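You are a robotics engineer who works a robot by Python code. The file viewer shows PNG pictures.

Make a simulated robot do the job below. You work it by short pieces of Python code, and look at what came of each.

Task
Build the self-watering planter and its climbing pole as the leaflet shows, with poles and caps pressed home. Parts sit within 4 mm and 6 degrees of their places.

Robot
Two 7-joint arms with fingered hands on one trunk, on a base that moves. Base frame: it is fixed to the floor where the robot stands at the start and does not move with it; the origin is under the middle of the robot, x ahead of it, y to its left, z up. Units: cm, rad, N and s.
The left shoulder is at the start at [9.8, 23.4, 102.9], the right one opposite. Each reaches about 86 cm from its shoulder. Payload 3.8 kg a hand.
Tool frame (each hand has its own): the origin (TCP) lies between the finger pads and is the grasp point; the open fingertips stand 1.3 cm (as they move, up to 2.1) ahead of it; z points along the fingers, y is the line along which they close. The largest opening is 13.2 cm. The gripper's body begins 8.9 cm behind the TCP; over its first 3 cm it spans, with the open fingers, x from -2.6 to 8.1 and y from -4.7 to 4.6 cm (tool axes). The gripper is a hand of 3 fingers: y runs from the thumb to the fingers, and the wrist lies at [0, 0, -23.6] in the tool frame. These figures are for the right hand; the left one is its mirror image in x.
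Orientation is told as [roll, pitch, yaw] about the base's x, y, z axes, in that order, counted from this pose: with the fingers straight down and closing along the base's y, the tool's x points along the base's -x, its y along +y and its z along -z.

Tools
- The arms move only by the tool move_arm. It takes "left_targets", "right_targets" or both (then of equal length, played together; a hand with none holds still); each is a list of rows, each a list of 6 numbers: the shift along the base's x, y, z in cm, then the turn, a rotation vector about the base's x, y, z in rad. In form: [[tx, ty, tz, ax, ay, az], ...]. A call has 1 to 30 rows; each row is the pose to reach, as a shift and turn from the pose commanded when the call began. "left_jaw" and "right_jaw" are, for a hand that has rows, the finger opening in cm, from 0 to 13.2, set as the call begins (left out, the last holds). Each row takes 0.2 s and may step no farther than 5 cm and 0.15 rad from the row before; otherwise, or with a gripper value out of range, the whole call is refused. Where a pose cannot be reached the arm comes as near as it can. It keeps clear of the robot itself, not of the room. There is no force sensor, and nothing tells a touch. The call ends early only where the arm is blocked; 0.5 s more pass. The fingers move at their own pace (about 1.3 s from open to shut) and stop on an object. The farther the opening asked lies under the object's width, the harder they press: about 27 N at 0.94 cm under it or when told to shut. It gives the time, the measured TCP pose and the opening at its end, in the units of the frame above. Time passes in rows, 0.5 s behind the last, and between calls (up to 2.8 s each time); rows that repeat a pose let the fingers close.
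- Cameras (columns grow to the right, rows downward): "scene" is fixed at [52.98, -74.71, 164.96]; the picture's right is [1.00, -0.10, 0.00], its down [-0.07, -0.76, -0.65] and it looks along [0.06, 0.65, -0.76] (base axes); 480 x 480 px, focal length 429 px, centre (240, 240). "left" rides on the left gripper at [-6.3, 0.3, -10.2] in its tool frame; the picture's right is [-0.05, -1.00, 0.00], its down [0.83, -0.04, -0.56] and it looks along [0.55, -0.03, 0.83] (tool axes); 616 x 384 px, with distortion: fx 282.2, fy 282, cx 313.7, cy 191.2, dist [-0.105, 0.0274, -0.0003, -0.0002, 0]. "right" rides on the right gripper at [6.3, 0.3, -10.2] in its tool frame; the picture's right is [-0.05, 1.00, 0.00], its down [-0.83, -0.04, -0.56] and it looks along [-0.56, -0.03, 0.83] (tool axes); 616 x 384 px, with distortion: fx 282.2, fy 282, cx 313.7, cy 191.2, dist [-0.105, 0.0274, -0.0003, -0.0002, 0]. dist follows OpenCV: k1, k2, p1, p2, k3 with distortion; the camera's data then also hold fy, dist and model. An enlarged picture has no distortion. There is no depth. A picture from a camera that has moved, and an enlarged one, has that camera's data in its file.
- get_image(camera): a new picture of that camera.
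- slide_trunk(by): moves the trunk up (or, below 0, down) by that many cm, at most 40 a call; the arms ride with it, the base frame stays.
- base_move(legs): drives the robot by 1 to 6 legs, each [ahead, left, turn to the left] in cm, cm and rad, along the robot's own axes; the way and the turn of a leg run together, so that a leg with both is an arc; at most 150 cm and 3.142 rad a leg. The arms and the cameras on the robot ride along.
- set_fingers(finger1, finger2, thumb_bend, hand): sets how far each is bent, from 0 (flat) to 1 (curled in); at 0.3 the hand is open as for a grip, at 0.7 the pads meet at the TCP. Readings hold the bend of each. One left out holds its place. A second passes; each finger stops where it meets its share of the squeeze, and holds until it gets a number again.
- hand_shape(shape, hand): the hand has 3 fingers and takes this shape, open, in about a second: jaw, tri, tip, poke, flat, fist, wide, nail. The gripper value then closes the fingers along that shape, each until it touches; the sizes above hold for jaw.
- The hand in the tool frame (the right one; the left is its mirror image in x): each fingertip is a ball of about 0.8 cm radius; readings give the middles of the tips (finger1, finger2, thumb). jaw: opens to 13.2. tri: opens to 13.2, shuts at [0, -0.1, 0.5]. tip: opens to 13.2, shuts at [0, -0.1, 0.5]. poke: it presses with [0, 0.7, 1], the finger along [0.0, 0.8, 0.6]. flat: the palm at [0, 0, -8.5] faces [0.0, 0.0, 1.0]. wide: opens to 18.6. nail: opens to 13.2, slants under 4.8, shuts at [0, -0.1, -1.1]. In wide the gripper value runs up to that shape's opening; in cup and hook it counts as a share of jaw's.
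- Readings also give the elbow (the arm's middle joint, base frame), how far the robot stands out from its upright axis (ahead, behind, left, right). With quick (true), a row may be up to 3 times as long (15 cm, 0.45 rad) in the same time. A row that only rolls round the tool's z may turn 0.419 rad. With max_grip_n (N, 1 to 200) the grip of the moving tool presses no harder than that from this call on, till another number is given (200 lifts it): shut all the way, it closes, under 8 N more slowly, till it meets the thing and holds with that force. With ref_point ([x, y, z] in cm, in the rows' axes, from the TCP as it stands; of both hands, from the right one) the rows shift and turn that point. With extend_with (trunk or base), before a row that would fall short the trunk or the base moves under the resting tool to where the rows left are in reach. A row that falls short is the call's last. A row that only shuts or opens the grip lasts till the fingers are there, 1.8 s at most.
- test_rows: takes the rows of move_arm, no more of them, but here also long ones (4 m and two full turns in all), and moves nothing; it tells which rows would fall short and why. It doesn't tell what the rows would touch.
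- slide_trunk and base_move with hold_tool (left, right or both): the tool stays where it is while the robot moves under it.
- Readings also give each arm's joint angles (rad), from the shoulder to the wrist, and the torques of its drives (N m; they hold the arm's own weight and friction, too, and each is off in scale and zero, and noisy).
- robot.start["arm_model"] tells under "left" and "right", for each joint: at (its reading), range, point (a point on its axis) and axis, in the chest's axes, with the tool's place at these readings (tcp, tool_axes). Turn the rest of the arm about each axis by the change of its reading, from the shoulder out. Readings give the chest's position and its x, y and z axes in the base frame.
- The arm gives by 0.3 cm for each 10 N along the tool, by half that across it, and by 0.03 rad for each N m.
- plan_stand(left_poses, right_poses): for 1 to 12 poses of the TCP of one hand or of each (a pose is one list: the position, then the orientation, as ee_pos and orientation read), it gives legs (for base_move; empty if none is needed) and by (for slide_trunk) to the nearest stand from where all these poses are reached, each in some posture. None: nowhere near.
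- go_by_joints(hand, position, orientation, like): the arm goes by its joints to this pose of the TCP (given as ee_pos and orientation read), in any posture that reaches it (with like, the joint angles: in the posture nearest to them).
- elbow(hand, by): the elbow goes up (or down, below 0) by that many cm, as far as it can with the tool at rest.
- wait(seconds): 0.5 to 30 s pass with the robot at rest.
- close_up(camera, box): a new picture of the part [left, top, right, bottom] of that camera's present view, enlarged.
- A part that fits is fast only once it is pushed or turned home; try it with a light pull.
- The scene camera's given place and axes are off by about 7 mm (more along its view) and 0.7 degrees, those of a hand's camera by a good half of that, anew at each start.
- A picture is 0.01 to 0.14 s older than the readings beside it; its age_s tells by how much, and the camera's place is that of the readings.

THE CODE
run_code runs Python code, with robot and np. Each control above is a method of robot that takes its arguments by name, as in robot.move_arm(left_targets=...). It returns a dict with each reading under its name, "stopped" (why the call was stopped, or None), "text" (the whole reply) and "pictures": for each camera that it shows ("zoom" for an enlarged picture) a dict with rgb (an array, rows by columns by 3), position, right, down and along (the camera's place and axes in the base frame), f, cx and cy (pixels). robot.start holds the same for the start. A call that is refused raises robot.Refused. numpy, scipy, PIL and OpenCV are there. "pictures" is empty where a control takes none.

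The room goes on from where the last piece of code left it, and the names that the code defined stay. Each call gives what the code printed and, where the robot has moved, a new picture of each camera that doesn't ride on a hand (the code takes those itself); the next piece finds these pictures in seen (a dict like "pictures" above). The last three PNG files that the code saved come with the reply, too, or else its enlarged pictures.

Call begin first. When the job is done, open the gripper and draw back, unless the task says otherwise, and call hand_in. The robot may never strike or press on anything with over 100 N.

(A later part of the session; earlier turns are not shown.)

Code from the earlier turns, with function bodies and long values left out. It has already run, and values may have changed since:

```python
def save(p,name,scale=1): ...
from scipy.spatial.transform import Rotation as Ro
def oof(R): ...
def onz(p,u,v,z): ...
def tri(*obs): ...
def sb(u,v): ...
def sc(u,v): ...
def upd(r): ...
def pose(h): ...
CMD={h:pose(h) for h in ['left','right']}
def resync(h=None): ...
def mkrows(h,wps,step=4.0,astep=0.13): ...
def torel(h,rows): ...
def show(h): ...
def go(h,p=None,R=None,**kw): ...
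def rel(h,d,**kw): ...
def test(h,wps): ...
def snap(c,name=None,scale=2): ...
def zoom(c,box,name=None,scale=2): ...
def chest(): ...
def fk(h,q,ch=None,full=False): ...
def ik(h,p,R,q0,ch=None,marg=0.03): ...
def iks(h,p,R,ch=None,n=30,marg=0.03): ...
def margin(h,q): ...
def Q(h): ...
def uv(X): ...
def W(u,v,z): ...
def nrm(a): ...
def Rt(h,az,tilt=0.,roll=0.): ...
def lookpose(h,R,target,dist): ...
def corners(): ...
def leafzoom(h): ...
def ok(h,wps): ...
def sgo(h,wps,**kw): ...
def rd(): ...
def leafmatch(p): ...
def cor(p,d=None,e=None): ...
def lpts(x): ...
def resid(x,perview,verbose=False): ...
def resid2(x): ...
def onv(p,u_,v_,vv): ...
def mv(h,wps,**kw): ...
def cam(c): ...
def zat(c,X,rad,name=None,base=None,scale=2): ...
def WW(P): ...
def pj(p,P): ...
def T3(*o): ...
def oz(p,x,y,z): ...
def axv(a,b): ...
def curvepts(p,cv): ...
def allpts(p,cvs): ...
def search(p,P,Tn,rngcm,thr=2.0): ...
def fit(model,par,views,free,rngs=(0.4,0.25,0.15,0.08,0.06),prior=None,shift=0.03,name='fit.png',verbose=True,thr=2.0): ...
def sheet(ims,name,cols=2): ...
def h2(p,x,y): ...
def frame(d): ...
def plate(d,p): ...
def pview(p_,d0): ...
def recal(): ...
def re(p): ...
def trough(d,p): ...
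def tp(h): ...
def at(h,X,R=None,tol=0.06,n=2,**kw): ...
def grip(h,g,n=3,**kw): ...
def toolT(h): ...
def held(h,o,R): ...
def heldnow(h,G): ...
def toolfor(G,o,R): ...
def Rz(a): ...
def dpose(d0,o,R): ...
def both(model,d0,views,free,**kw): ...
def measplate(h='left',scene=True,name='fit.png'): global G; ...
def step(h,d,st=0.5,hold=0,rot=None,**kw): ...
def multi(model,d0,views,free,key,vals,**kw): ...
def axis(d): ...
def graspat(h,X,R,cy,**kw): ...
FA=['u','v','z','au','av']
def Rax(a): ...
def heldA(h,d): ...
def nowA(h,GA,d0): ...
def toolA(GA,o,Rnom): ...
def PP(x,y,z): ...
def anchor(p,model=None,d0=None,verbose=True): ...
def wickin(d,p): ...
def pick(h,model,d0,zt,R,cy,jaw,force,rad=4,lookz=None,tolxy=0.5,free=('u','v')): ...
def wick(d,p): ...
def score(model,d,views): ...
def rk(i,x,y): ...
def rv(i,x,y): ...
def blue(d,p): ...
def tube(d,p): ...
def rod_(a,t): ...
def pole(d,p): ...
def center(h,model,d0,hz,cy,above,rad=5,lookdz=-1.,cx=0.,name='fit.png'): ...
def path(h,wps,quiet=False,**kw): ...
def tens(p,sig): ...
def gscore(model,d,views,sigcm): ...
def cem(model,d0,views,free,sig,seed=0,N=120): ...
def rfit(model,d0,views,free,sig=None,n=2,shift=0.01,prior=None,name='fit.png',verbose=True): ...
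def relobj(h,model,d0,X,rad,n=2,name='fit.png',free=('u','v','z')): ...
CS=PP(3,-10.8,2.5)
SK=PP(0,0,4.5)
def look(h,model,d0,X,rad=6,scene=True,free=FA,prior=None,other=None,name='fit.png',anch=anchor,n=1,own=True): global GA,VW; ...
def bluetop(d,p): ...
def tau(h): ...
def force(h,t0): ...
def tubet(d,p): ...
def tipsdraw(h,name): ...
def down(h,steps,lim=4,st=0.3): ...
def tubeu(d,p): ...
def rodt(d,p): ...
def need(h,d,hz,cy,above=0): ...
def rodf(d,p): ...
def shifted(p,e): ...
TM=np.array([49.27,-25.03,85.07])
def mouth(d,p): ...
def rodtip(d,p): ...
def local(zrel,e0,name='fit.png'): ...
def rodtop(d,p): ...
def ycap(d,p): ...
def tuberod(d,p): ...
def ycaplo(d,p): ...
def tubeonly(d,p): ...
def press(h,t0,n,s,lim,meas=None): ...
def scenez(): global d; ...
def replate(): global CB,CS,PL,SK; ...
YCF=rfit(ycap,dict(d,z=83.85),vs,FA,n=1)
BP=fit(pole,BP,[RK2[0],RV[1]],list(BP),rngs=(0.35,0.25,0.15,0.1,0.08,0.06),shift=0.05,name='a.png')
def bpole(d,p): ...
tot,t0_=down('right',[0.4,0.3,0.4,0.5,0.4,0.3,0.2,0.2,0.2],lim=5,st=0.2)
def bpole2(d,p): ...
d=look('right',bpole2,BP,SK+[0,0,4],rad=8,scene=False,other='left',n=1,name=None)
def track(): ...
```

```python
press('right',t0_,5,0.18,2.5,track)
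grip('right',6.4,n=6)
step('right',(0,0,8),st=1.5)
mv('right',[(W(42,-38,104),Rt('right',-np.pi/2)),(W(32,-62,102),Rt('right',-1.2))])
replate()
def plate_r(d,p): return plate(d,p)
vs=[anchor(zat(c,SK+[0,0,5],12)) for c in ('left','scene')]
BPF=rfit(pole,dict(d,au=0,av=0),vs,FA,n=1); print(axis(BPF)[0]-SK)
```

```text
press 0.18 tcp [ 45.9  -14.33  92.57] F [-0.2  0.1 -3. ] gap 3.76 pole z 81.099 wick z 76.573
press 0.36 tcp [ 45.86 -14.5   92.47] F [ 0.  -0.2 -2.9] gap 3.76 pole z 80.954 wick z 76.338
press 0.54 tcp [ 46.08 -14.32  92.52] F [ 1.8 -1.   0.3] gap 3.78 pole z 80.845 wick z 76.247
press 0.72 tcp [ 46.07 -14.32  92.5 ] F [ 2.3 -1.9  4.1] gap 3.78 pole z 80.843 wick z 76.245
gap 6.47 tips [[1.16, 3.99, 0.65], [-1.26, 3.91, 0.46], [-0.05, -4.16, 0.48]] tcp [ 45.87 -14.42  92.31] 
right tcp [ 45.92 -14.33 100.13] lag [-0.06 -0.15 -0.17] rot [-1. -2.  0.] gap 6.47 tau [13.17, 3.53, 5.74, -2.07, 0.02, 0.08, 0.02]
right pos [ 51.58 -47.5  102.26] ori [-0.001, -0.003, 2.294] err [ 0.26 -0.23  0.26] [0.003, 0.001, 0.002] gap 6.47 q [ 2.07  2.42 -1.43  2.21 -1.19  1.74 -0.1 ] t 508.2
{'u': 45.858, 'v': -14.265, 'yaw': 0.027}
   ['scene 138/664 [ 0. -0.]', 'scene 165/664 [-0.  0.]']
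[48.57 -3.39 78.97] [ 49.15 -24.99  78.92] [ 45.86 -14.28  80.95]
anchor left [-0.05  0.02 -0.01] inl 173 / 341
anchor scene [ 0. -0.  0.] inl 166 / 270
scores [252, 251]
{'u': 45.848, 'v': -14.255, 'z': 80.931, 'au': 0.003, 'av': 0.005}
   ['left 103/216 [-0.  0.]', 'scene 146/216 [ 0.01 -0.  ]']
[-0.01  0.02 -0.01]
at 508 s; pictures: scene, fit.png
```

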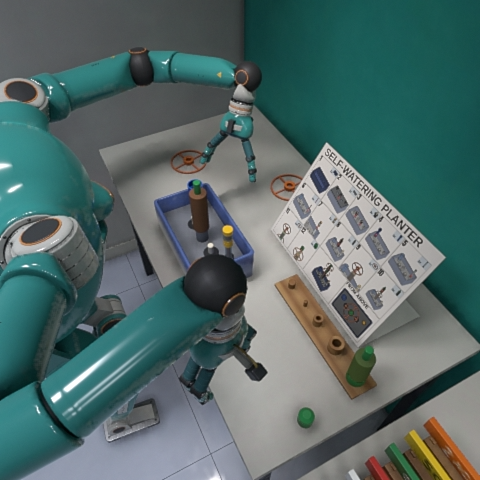

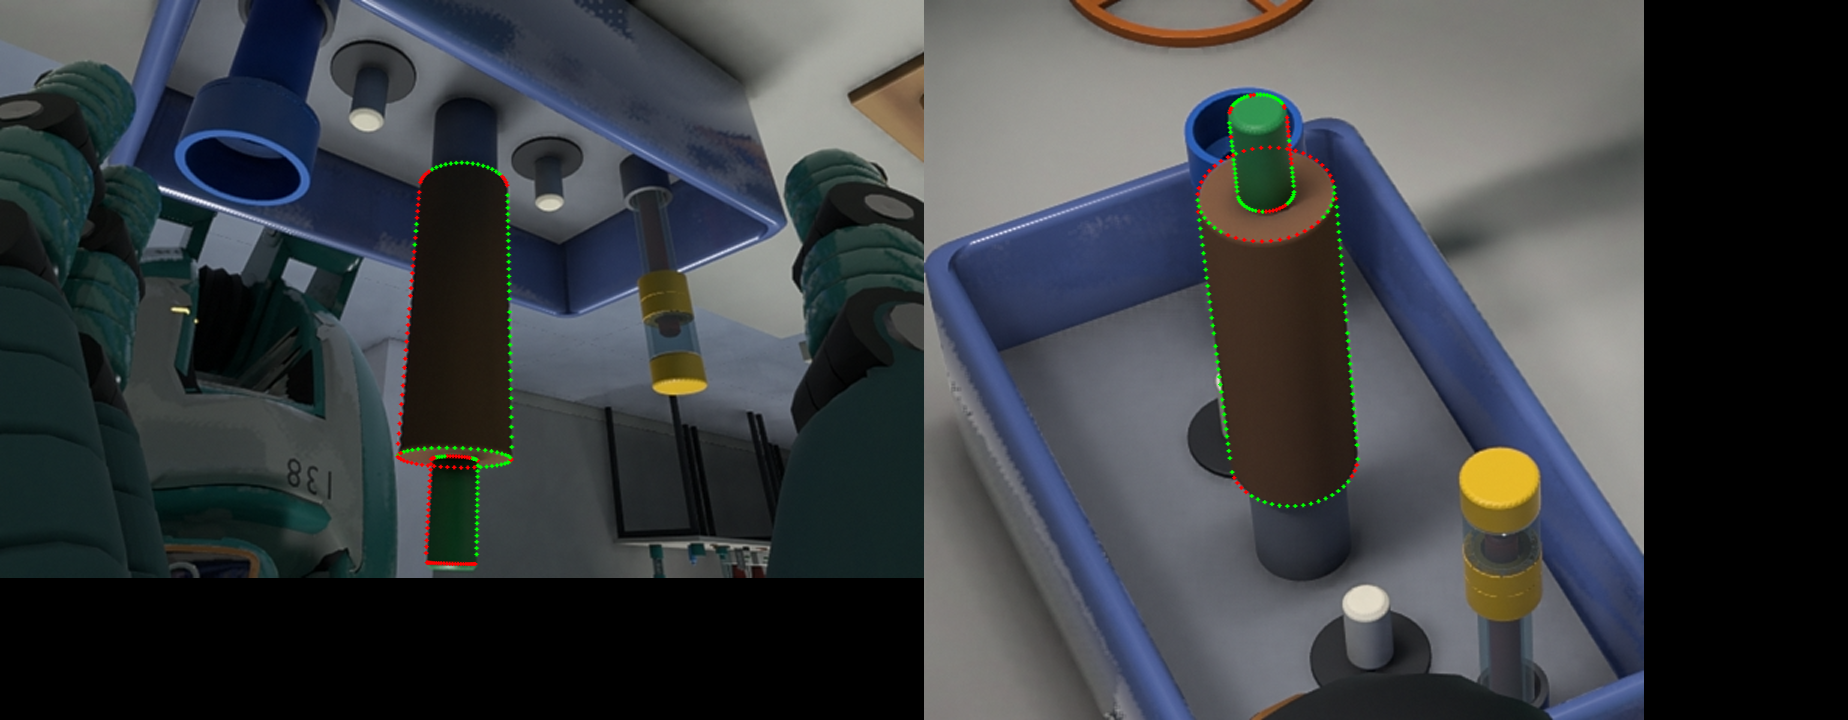

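```python
q=rfit(ycap,YCF,[anchor(zat(c,TM,6)) for c in ('left','scene')],FA,n=1,name=None); print(axis(q)[0]-CS)
at('left',(60,6,96),Rt('left',0.6,-0.1),n=0)
at('left',(55.3,23.2,82),Rt('left',0.6,0),n=0,jaw=5)
pa=zat('left',(55.3,23.2,72.5),7,'a.png'); ps=zat('scene',(55.3,23.2,72.5),7,'b.png')
```

```text
anchor left [-0.06  0.04 -0.  ] inl 91 / 102
anchor scene [-0.   -0.    0.01] inl 138 / 197
scores [226, 216]
{'u': 49.074, 'v': -25.041, 'z': 83.878, 'au': 0.012, 'av': 0.019}
   ['left 118/160 [-0.01  0.  ]', 'scene 142/160 [0.01 0.  ]']
[-0.07 -0.05  4.96]
left at [60.3   5.87 96.01] rot err [-4. -4.  1.] gap 13.17 elbow [ 40.84  27.8  114.6 ] q [ 1.76  1.1  -1.08  1.55 -1.41  1.73 -0.09]
left at [55.29 23.24 81.96] rot err [-2.  6. -2.] gap 4.84 elbow [ 29.61  37.76 112.16] q [ 1.33  1.48 -1.1   1.76 -1.57  1.36 -0.36]
at 512 s; pictures: scene, a.png, b.png
```

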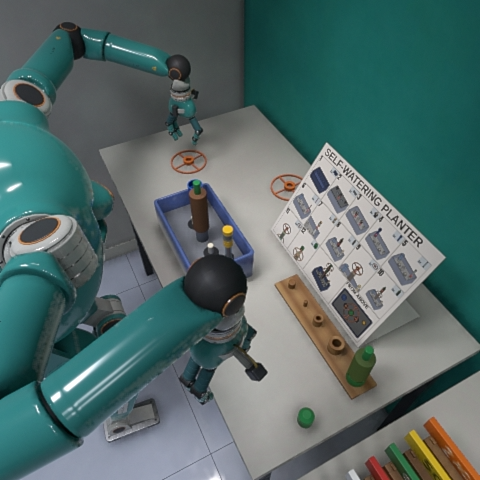

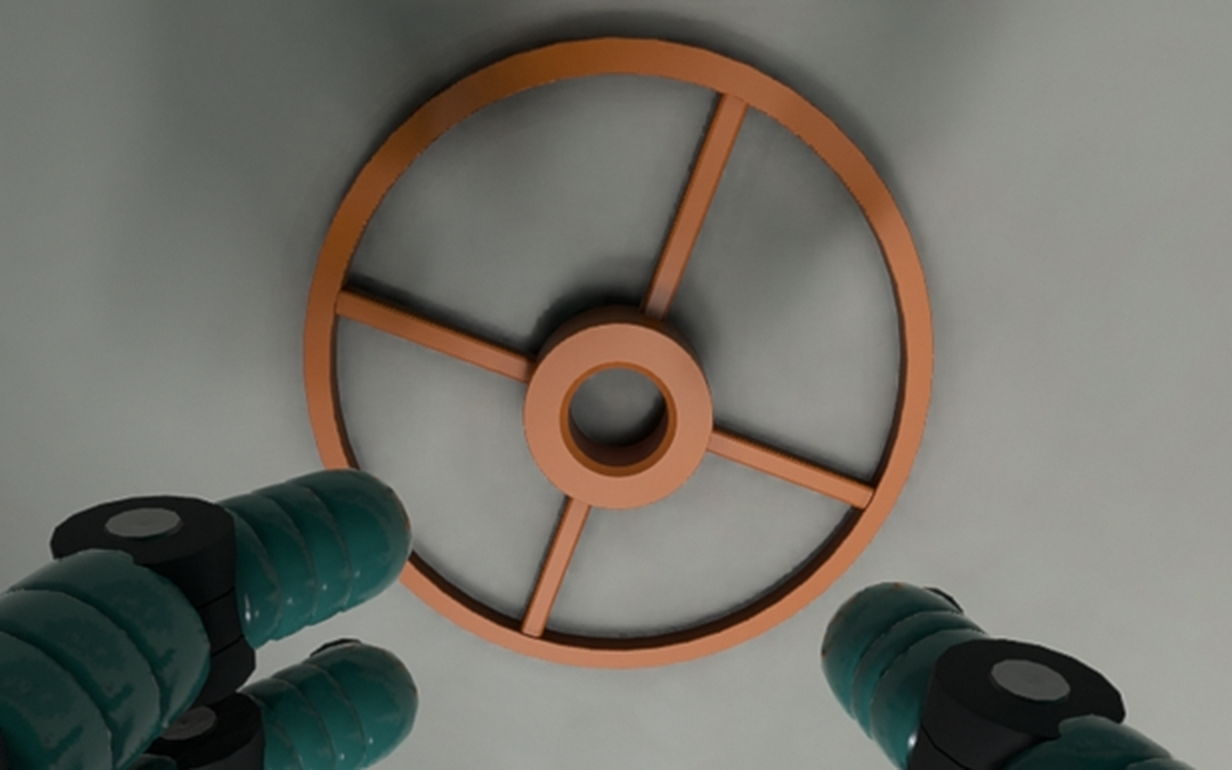

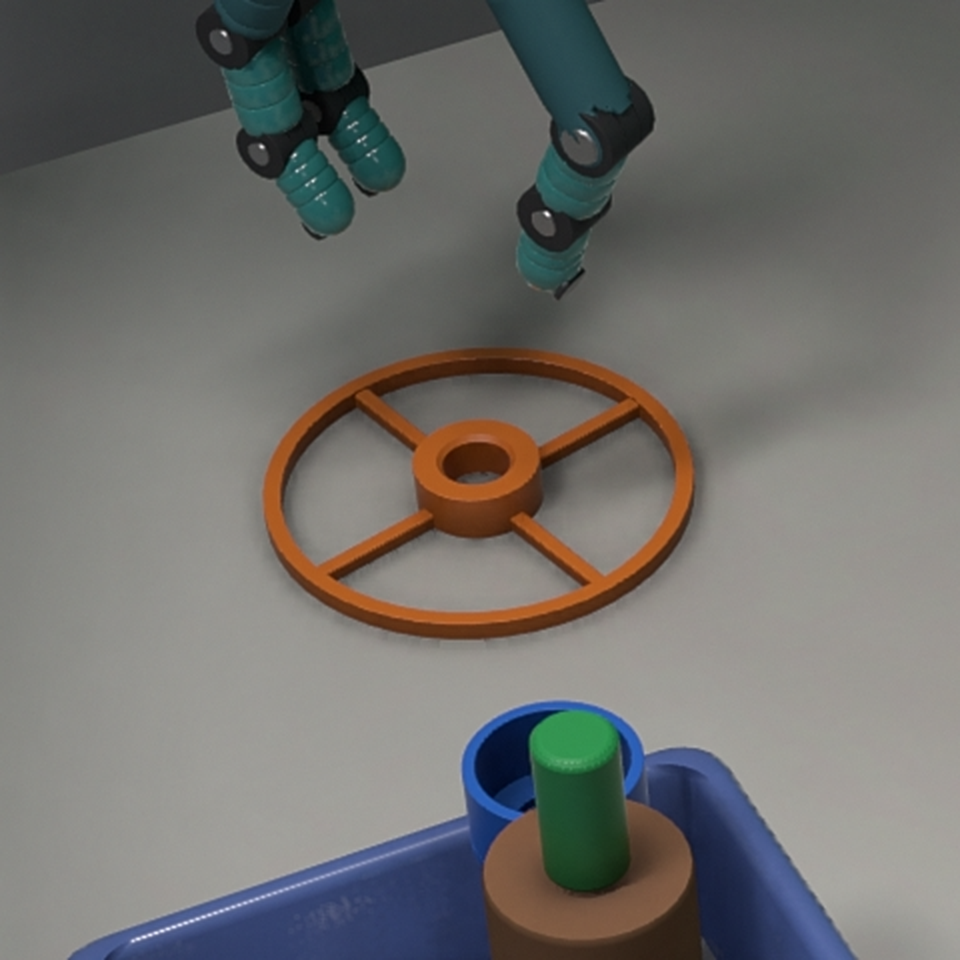

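```python
def ring(d,p):
    o,R=frame(d); a=R[:,2]; C=R.T@(uv(p['position'])-o); T=lambda *x:o+R@np.array(x,float)
    cv=[('c',o+a*d['hr'],a,d['Ro'],'full'),('c',o+a*d['hr'],a,d['Ri'],'full'),('c',o+a*d['hh'],a,d['rh'],'full'),('c',o+a*d['hh'],a,d['rb'],'full')]
    if np.hypot(*C[:2])>d['Ro']+4: cv+=[('c',o,a,d['Ro'],'front'),('c',o,a,d['Ri'],'back')]
    else: cv+=[('c',o+a*d['hr'],a,d['Ro'],'front'),('c',o,a,d['Ri'],'back')]
    for k in range(4):
        c_,s_=np.cos(k*np.pi/2),np.sin(k*np.pi/2)
        for w_ in (d['sw'],-d['sw']):
            cv.append(('l',T(2.1*c_-w_*s_,2.1*s_+w_*c_,d['hs']),T((d['Ri']-0.3)*c_-w_*s_,(d['Ri']-0.3)*s_+w_*c_,d['hs']),10))
    return cv
for xy in [(735,100),(865,497),(533,630),(340,300)]: print(oz(pa,xy[0]/2,xy[1]/2,72.4))
c_=oz(pa,619/2,417/2,73.2); s1=oz(pa,735/2,100/2,72.4); s2=oz(pa,533/2,630/2,72.4); yw=np.arctan2(*(s1-s2)[[1,0]]); print(c_,yw,oz(pa,305/2,360/2,72.5),oz(pa,933/2,360/2,72.5))
RG=dict(u=c_[0],v=c_[1],z=72,yaw=yw,Ro=5.8,Ri=5.3,hr=0.5,rh=1.7,hh=1.2,rb=1.07,sw=0.18,hs=0.38)
RG=fit(ring,RG,[pa,ps],[k for k in RG if k!='z'],rngs=(0.25,0.2,0.15,0.1,0.08,0.06,0.05),shift=0.08)
```

```text
[60.6  24.75 72.4 ]
[56.9  17.89 72.4 ]
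[50.08 21.51 72.4 ]
[53.71 28.44 72.4 ]
[55.33 23.14 73.2 ] 0.29877976798914196 [52.37 28.43 72.5 ] [59.69 18.92 72.5 ]
{'u': 55.262, 'v': 23.089, 'yaw': 0.294, 'Ro': 5.594, 'Ri': 5.594, 'hr': 0.541, 'rh': 1.788, 'hh': 1.346, 'rb': 1.112, 'sw': 0.235, 'hs': 0.414}
   ['left 277/320 [-0.01 -0.05]', 'scene 266/320 [-0.03  0.03]']
at 512 s; pictures: fit.png
```

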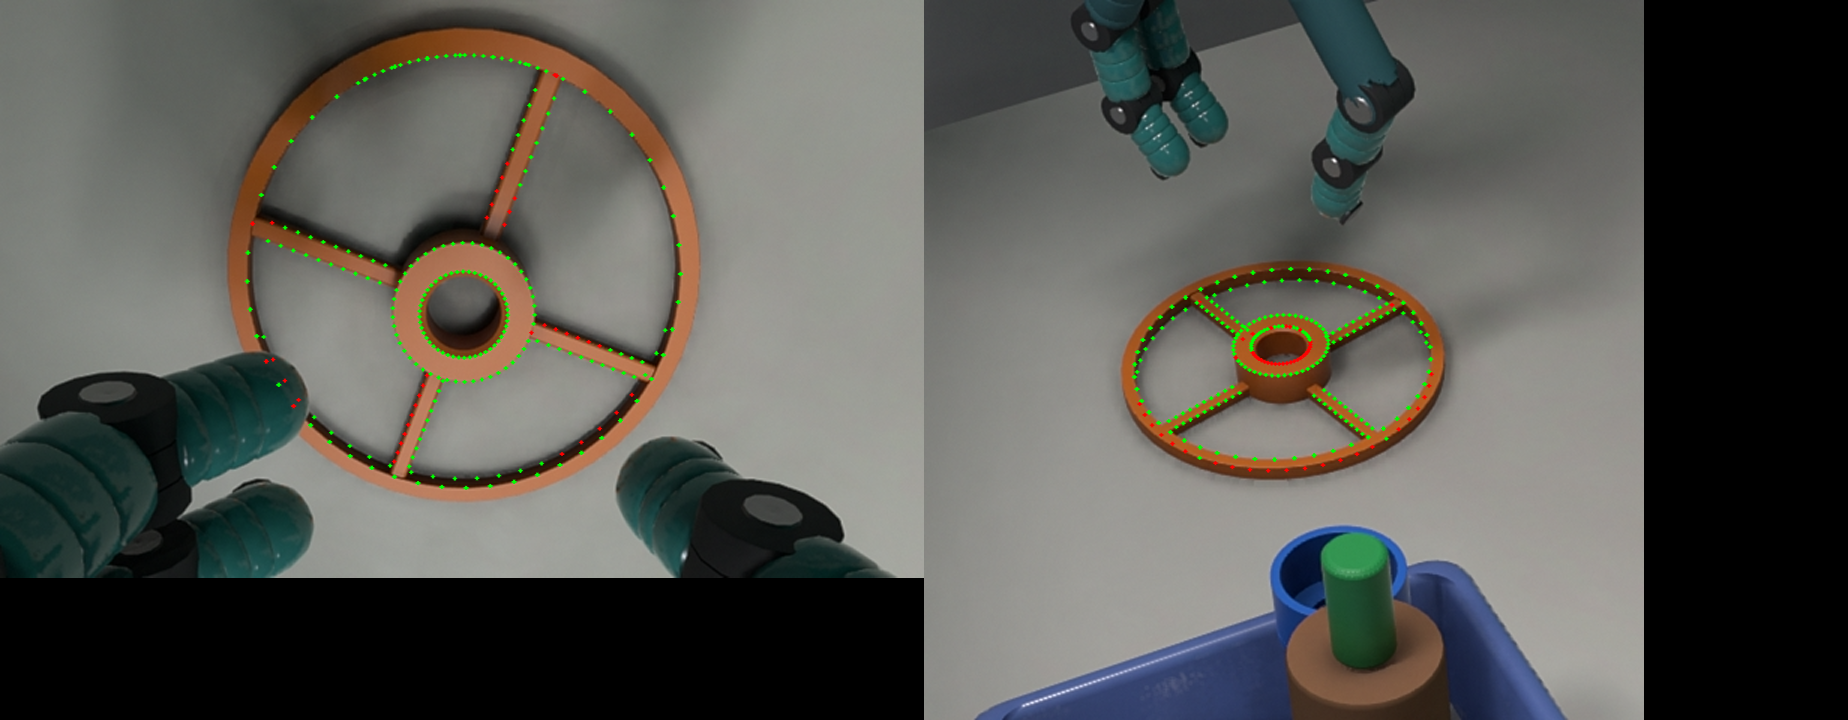

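```python
RG.update(Ro=6.08,Ri=5.6)
RG=fit(ring,RG,[pa,ps],[k for k in RG],rngs=(0.12,0.1,0.08,0.06,0.05),shift=0.08)
```

```text
{'u': 55.258, 'v': 23.129, 'z': 71.949, 'yaw': 0.294, 'Ro': 6.089, 'Ri': 5.597, 'hr': 0.545, 'rh': 1.789, 'hh': 1.352, 'rb': 1.113, 'sw': 0.235, 'hs': 0.418}
   ['left 280/320 [ 0.03 -0.01]', 'scene 289/320 [-0.02  0.01]']
at 512 s; pictures: fit.png
```

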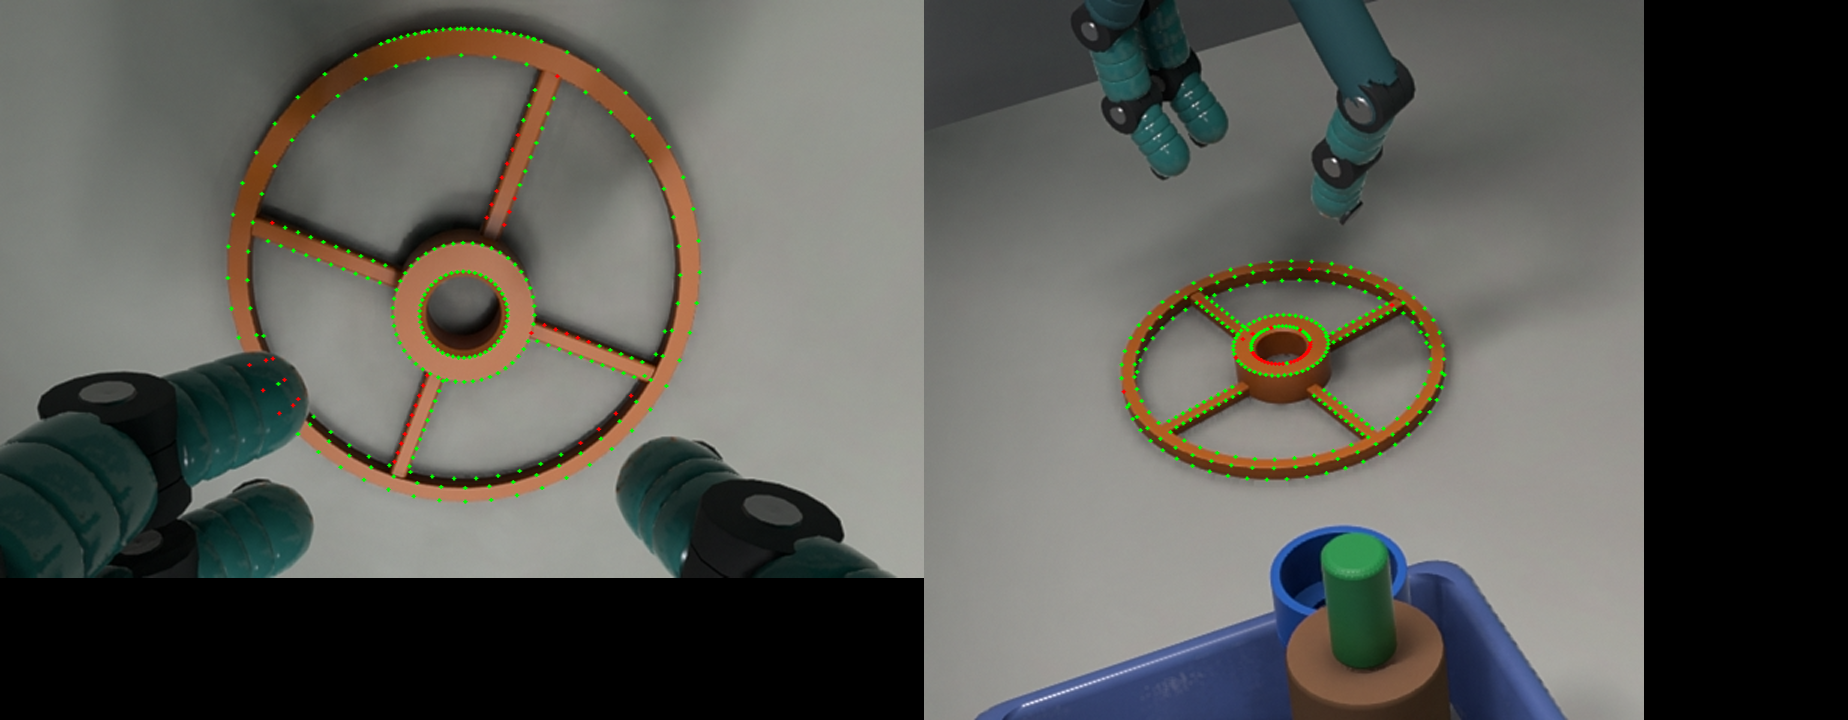

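```python
RG.update(hr=0.52,hh=1.36,sw=0.22,hs=0.41,rx=0,ry=0)
def ringrel(h,d0,name='fit.png',free=('u','v','z','yaw'),n=1,rad=6.5):
    z=zat(h,(d0['u'],d0['v'],d0['z']+0.5),rad); return rfit(ring,d0,[z],list(free),n=n,shift=0,name=name,sig=dict(u=.15,v=.15,z=.15,yaw=.02,rx=.02,ry=.02))
def ringneed(h,d,zt,cy=0.15):
    p,R=toolT(h); e=np.array([d['u'],d['v'],d['z']+zt])-cy*R[:,1]-p; print('need',e); return e
at('left',(55.3,23.1,77),Rt('left',RG['yaw']+np.pi/4),n=0,step=2,jaw=4.8)
d=ringrel('left',RG,name=None); e=ringneed('left',d,1.6)
step('left',e+[0,0,1.0],st=1)
d=ringrel('left',d); e=ringneed('left',d,1.6)
```

```text
left at [55.34 23.17 76.89] rot err [-1. -4. -1.] gap 4.68 elbow [ 30.81  37.23 109.86] q [ 1.29  1.43 -1.16  1.73 -1.64  1.25  0.13]
scores [260, 260]
{'u': 55.208, 'v': 23.092, 'z': 72.041, 'yaw': 0.294}
   ['left 283/320 [0. 0.]']
need [ 0.   -0.15 -3.25]
left tcp [55.34 23.03 74.77] lag [0.04 0.08 0.02] rot [-1. -4. -1.] gap 4.68 tau [12.3, 8.37, 6.16, -0.47, 0.07, 0.07, 0.03]
scores [237, 237]
{'u': 55.21, 'v': 23.128, 'z': 71.963, 'yaw': 0.293}
   ['left 256/320 [0. 0.]']
need [-0.    0.03 -1.21]
at 516 s; pictures: scene, fit.png
```

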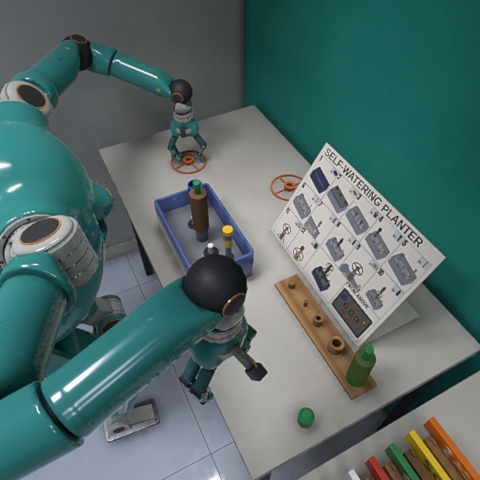

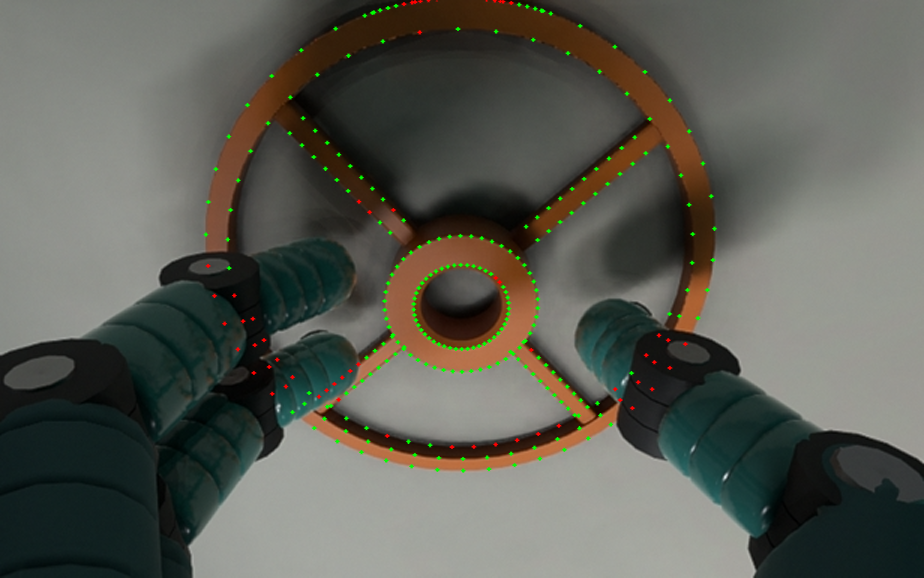

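```python
tot,t0_=down('left',[0.7,0.3,0.2],lim=3,st=0.2)
d=ringrel('left',d); e=ringneed('left',d,1.6); ps=zat('scene',(55.3,23.2,73),5,'b.png')
```

```text
down 0.70 tcp [55.43 23.21 74.19] F [ 0.1 -0.1  0.3] gap 4.68
down 1.00 tcp [55.41 23.21 73.9 ] F [ 0.2 -0.2  0.7] gap 4.68
down 1.20 tcp [55.5  23.19 73.7 ] F [ 0.2 -0.   0. ] gap 4.68
scores [230, 230]
{'u': 55.243, 'v': 23.133, 'z': 71.934, 'yaw': 0.292}
   ['left 252/320 [0. 0.]']
need [-0.12 -0.12 -0.17]
at 521 s; pictures: scene, fit.png, b.png
```

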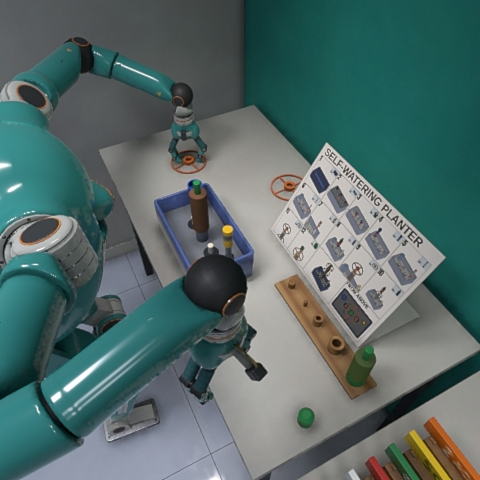

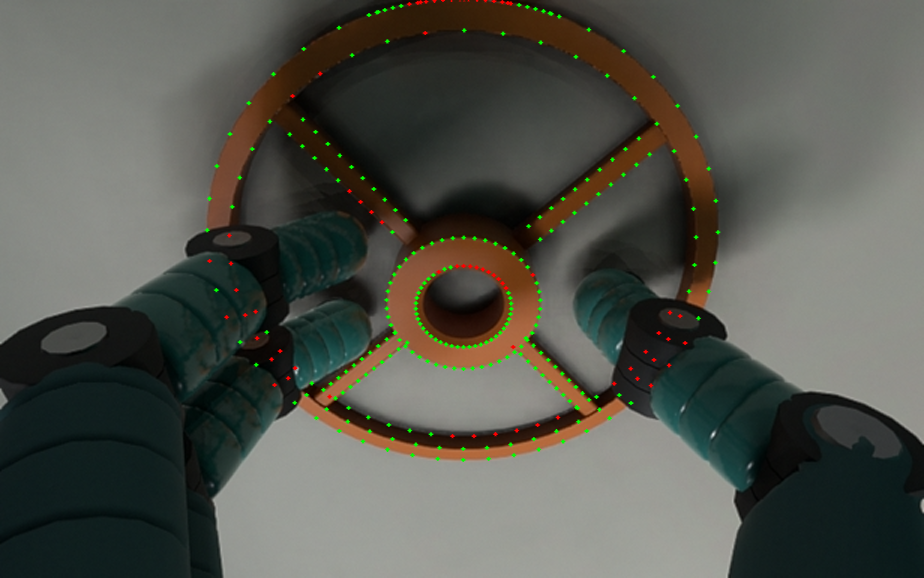

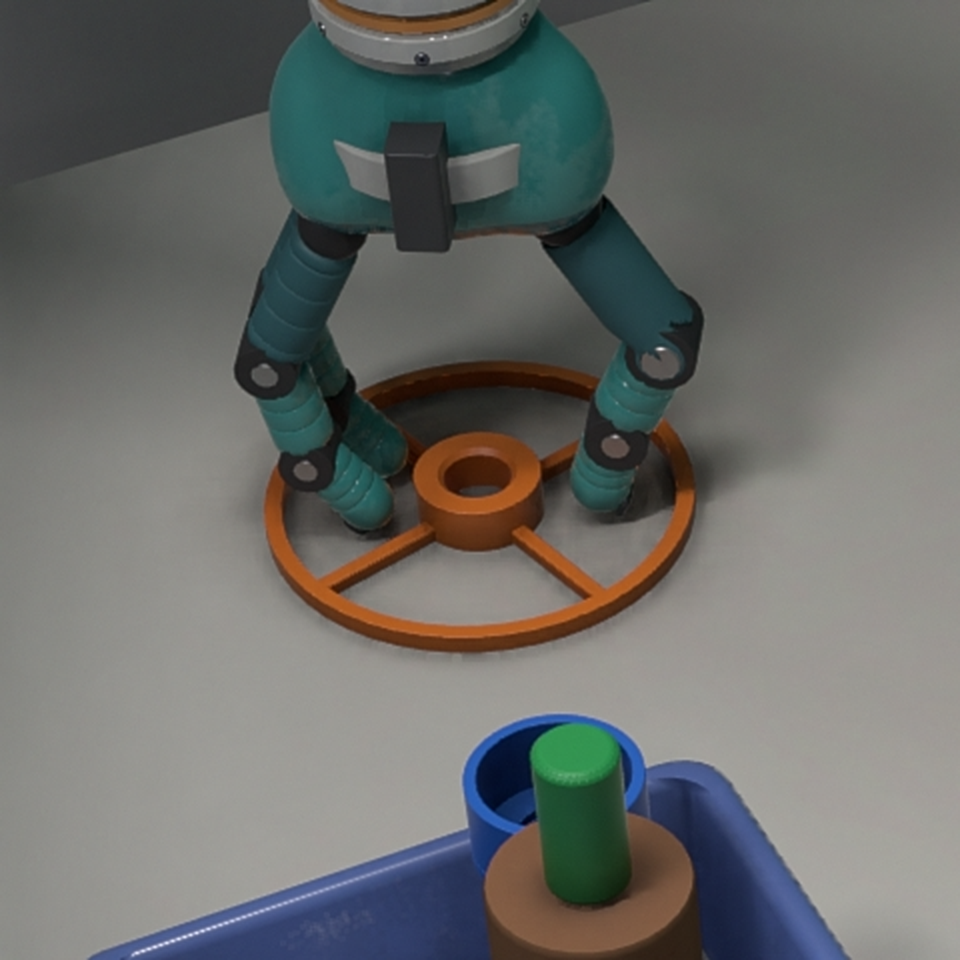

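```python
step('left',(-0.08,-0.1,-0.22)); print(force('left',t0_))
grip('left',0,n=6,max_grip_n=4); grip('left',0,n=3,max_grip_n=10); print(force('left',t0_))
step('left',(0,0,2),st=0.5)
F6=['u','v','z','yaw','rx','ry']
d=ringrel('left',dict(d,z=d['z']+2),free=F6,n=2); G=held('left',*frame(d)); print(G); ps=zat('scene',(55.3,23.2,75),5,'b.png')
```

```text
left tcp [55.28 23.09 73.43] lag [0.06 0.23 0.1 ] rot [-0. -2. -1.] gap 4.75 tau [10.75, 7.28, 5.33, -0.19, 0.19, 0.12, 0.02]
[0.5 0.5 3.2]
gap 3.1 tips [[-1.23, 2.38, 0.49], [1.19, 2.39, 0.55], [0.01, -2.27, 0.39]] tcp [55.34 22.98 73.52] 
gap 2.97 tips [[-1.23, 2.38, 0.49], [1.2, 2.36, 0.52], [-0.06, -2.22, 0.32]] tcp [55.33 22.99 73.53] 
[ 0.5 -0.3  2.5]
left tcp [55.34 22.96 75.39] lag [0.12 0.1  0.06] rot [-0. -2. -3.] gap 2.95 tau [11.87, 8.44, 6.41, -0.46, 0.07, 0.06, 0.04]
scores [238, 238, 126]
{'u': 55.043, 'v': 22.974, 'z': 73.836, 'yaw': 0.301, 'rx': -0.023, 'ry': -0.029}
   ['left 248/320 [0. 0.]']
(array([0.13, 0.27, 1.55]), array([[-0.71, -0.7 ,  0.  ],
       [-0.7 ,  0.71,  0.04],
       [-0.03,  0.02, -1.  ]]))
at 526 s; pictures: scene, fit.png, b.png
```

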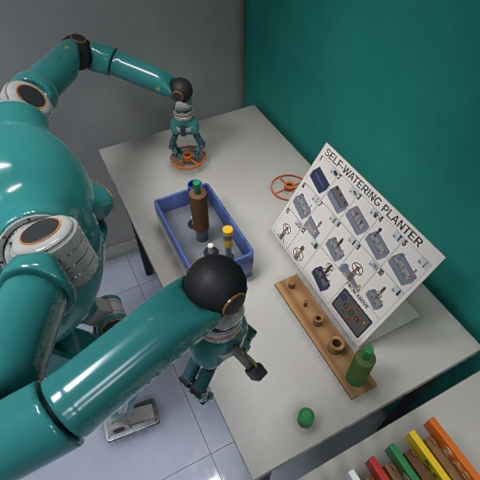

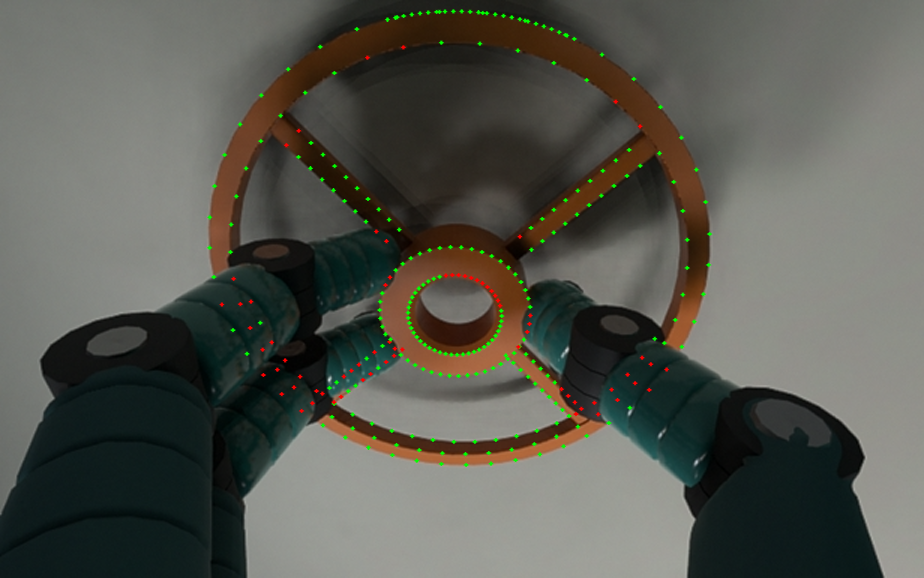

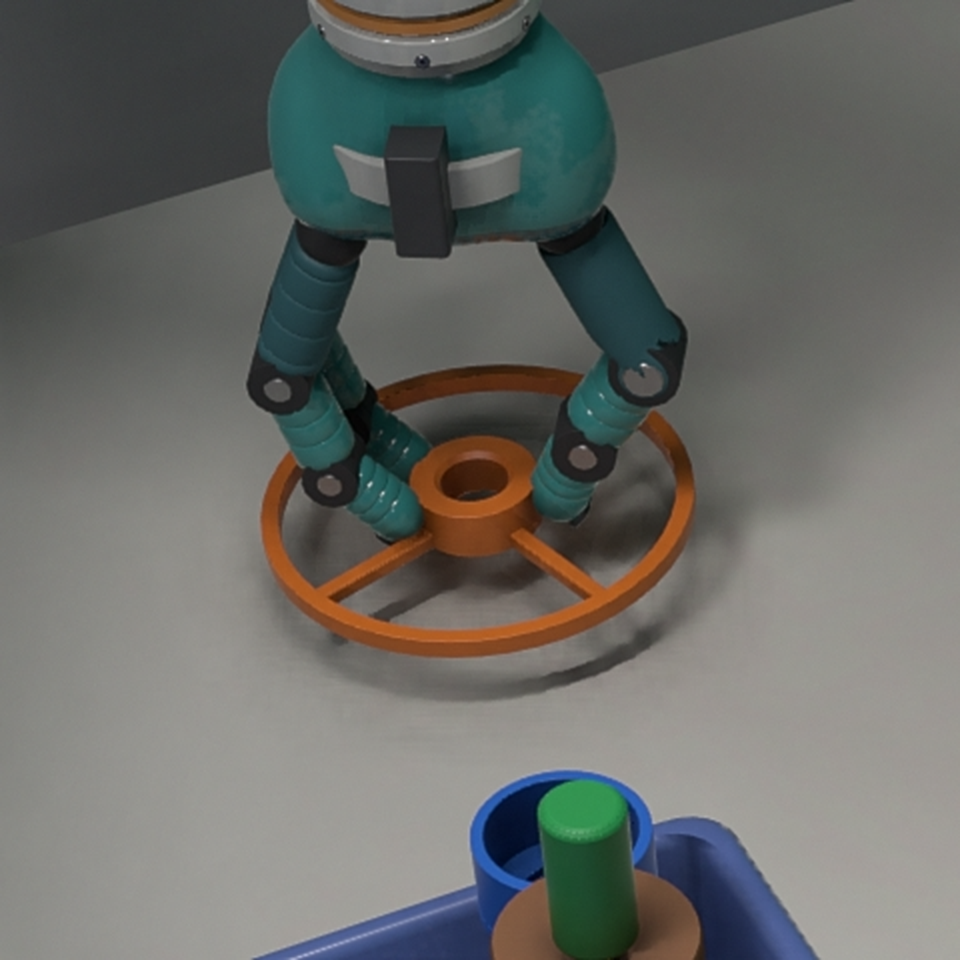

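```python
upd(robot.wait(seconds=3)); d=ringrel('left',d,free=F6,n=0,name=None); G2=held('left',*frame(d)); print(G2[0]-G[0],Ro.from_matrix(G2[1]@G[1].T).as_rotvec()); G=G2
step('left',(0,0,5),st=1.5)
at('left',(52,14,101),CMD['left'][1],n=0,step=2.5)
YAW=0.03
PT=axis(BPF)[0]+axis(BPF)[1]*16.0; print(PT)
X,R=toolfor(G,PT+[0,0,2.5],Rz(YAW)); at('left',X,R,n=0,step=2.5)
X,R=toolfor(G,PT+[0,0,1.0],Rz(YAW)); at('left',X,R,n=0,step=1)
pa=zat('left',PT,6.5,'a.png'); ps=zat('scene',PT,6,'b.png')
```

```text
scores [225]
{'u': 55.038, 'v': 22.972, 'z': 73.826, 'yaw': 0.301, 'rx': -0.023, 'ry': -0.029}
   ['left 241/320 [0. 0.]']
[0. 0. 0.] [-0.  0. -0.]
left tcp [55.29 22.96 80.45] lag [0.07 0.11 0.12] rot [-0. -2. -3.] gap 2.96 tau [11.56, 7.11, 6.35, -0.74, 0.06, 0.09, 0.01]
left at [ 52.08  14.14 100.81] rot err [-0. -2. -3.] gap 2.95 elbow [ 31.97  35.47 118.15] q [ 1.75  1.48 -0.98  1.94 -1.31  1.76  0.43]
[ 45.89 -14.18  96.93]
left at [ 45.93 -14.62 100.9 ] rot err [-4.  1.  6.] gap 2.95 elbow [ 45.76  14.53 119.56] q [ 2.05  0.71 -1.13  1.85 -1.3   1.74  0.88]
left at [ 46.2  -14.21  99.53] rot err [ 6. -3. -4.] gap 2.95 elbow [ 45.88  15.   118.61] q [ 2.03  0.71 -1.15  1.87 -1.33  1.73  0.86]
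at 539 s; pictures: scene, a.png, b.png
```

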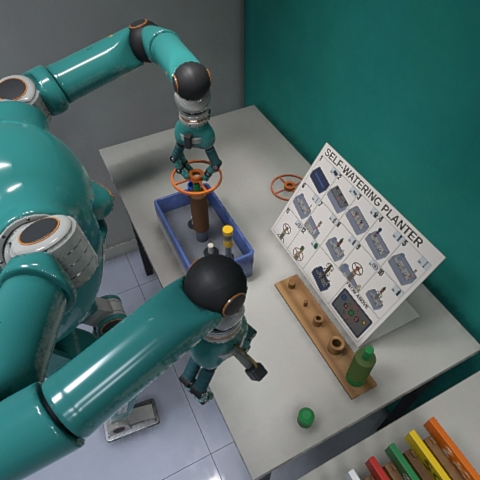

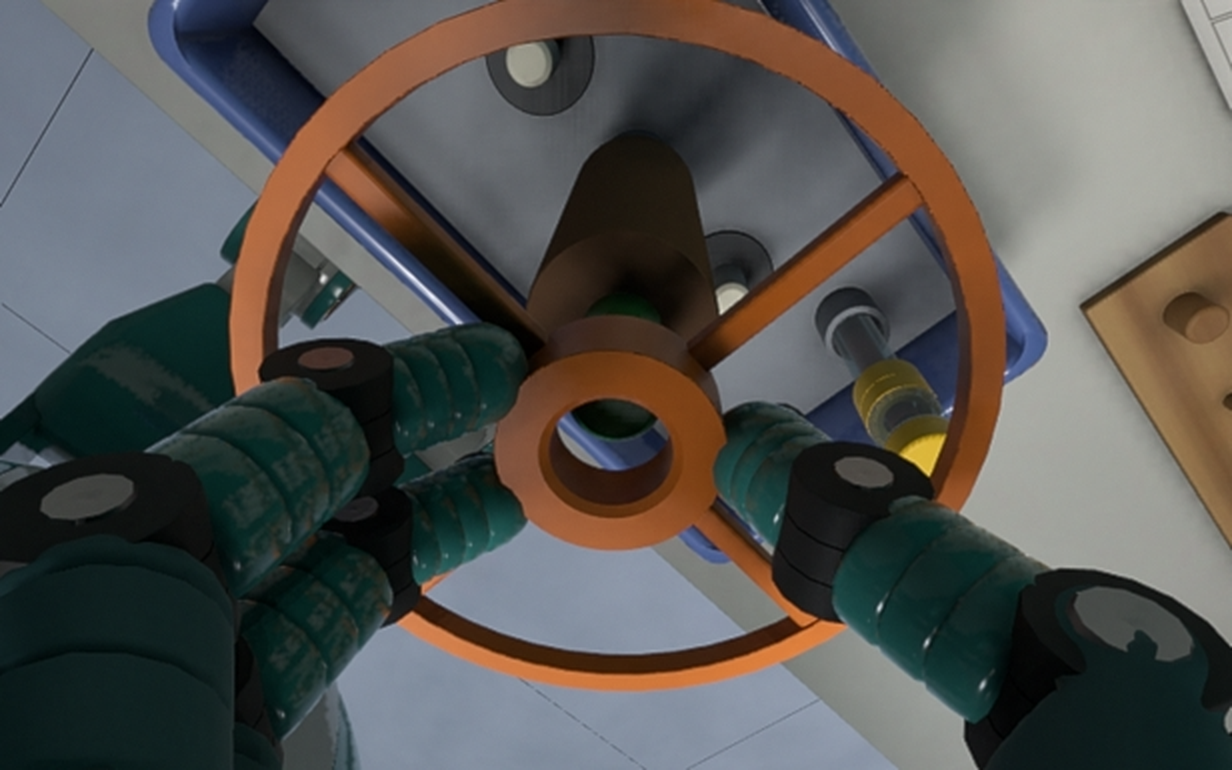

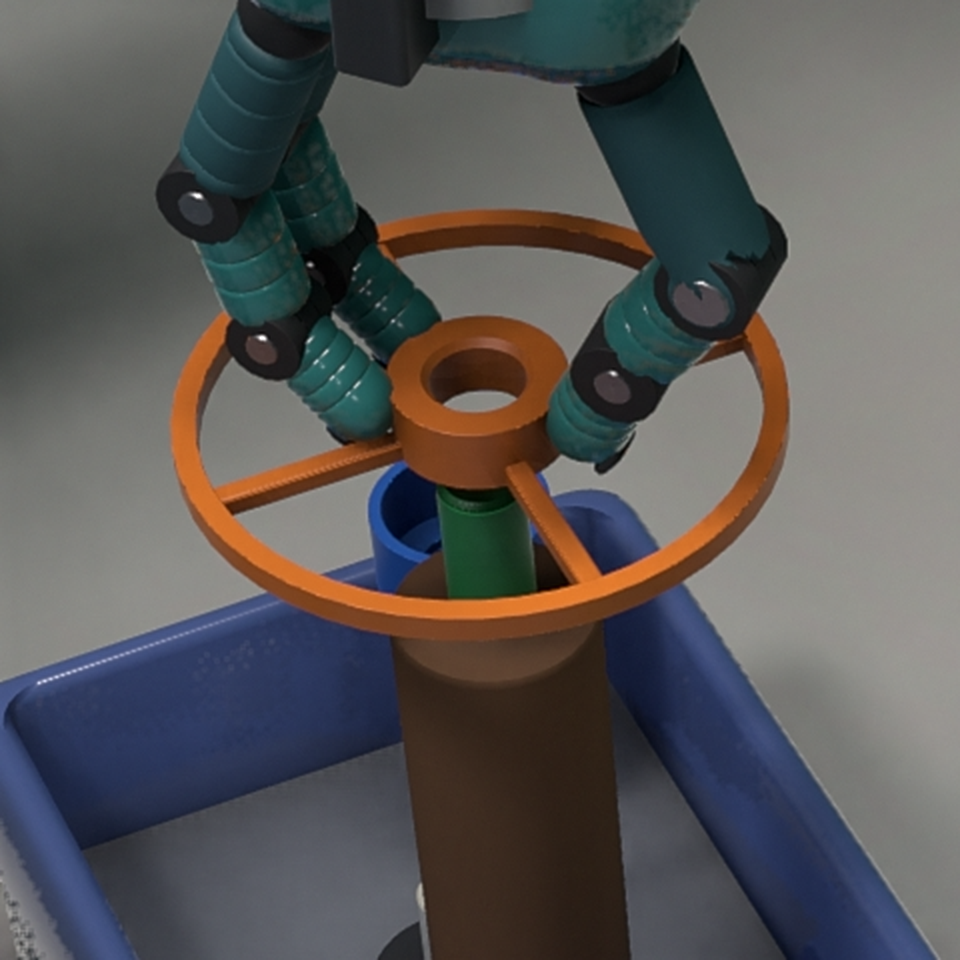

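```python
import inspect
pa=zat('left',(45.9,-14.2,96.5),7.5); ps=zat('scene',(45.9,-14.2,95),9)
save(pa,'a.png',2); save(ps,'b.png',2)
save(cam('scene'),'c.png',2)
o,R=heldnow('left',G); print(o,R, tp('left'))
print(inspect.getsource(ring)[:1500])
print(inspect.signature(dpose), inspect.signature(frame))
```

```text
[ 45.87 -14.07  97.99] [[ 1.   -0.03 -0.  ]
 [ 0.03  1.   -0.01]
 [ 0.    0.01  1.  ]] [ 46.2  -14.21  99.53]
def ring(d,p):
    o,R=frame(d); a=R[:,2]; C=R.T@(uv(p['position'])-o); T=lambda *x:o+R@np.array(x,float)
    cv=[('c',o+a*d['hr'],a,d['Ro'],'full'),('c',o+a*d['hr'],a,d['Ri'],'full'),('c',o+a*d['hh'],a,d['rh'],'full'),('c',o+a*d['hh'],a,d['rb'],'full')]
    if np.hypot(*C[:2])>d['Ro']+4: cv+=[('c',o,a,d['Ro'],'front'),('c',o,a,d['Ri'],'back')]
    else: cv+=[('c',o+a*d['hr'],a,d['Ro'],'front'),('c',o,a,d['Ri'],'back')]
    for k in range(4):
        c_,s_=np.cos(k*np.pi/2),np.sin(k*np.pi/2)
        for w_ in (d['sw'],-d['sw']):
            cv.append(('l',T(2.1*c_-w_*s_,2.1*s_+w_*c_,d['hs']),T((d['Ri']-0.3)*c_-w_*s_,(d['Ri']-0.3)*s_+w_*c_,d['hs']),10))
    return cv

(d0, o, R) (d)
at 539 s; pictures: a.png, b.png, c.png
```

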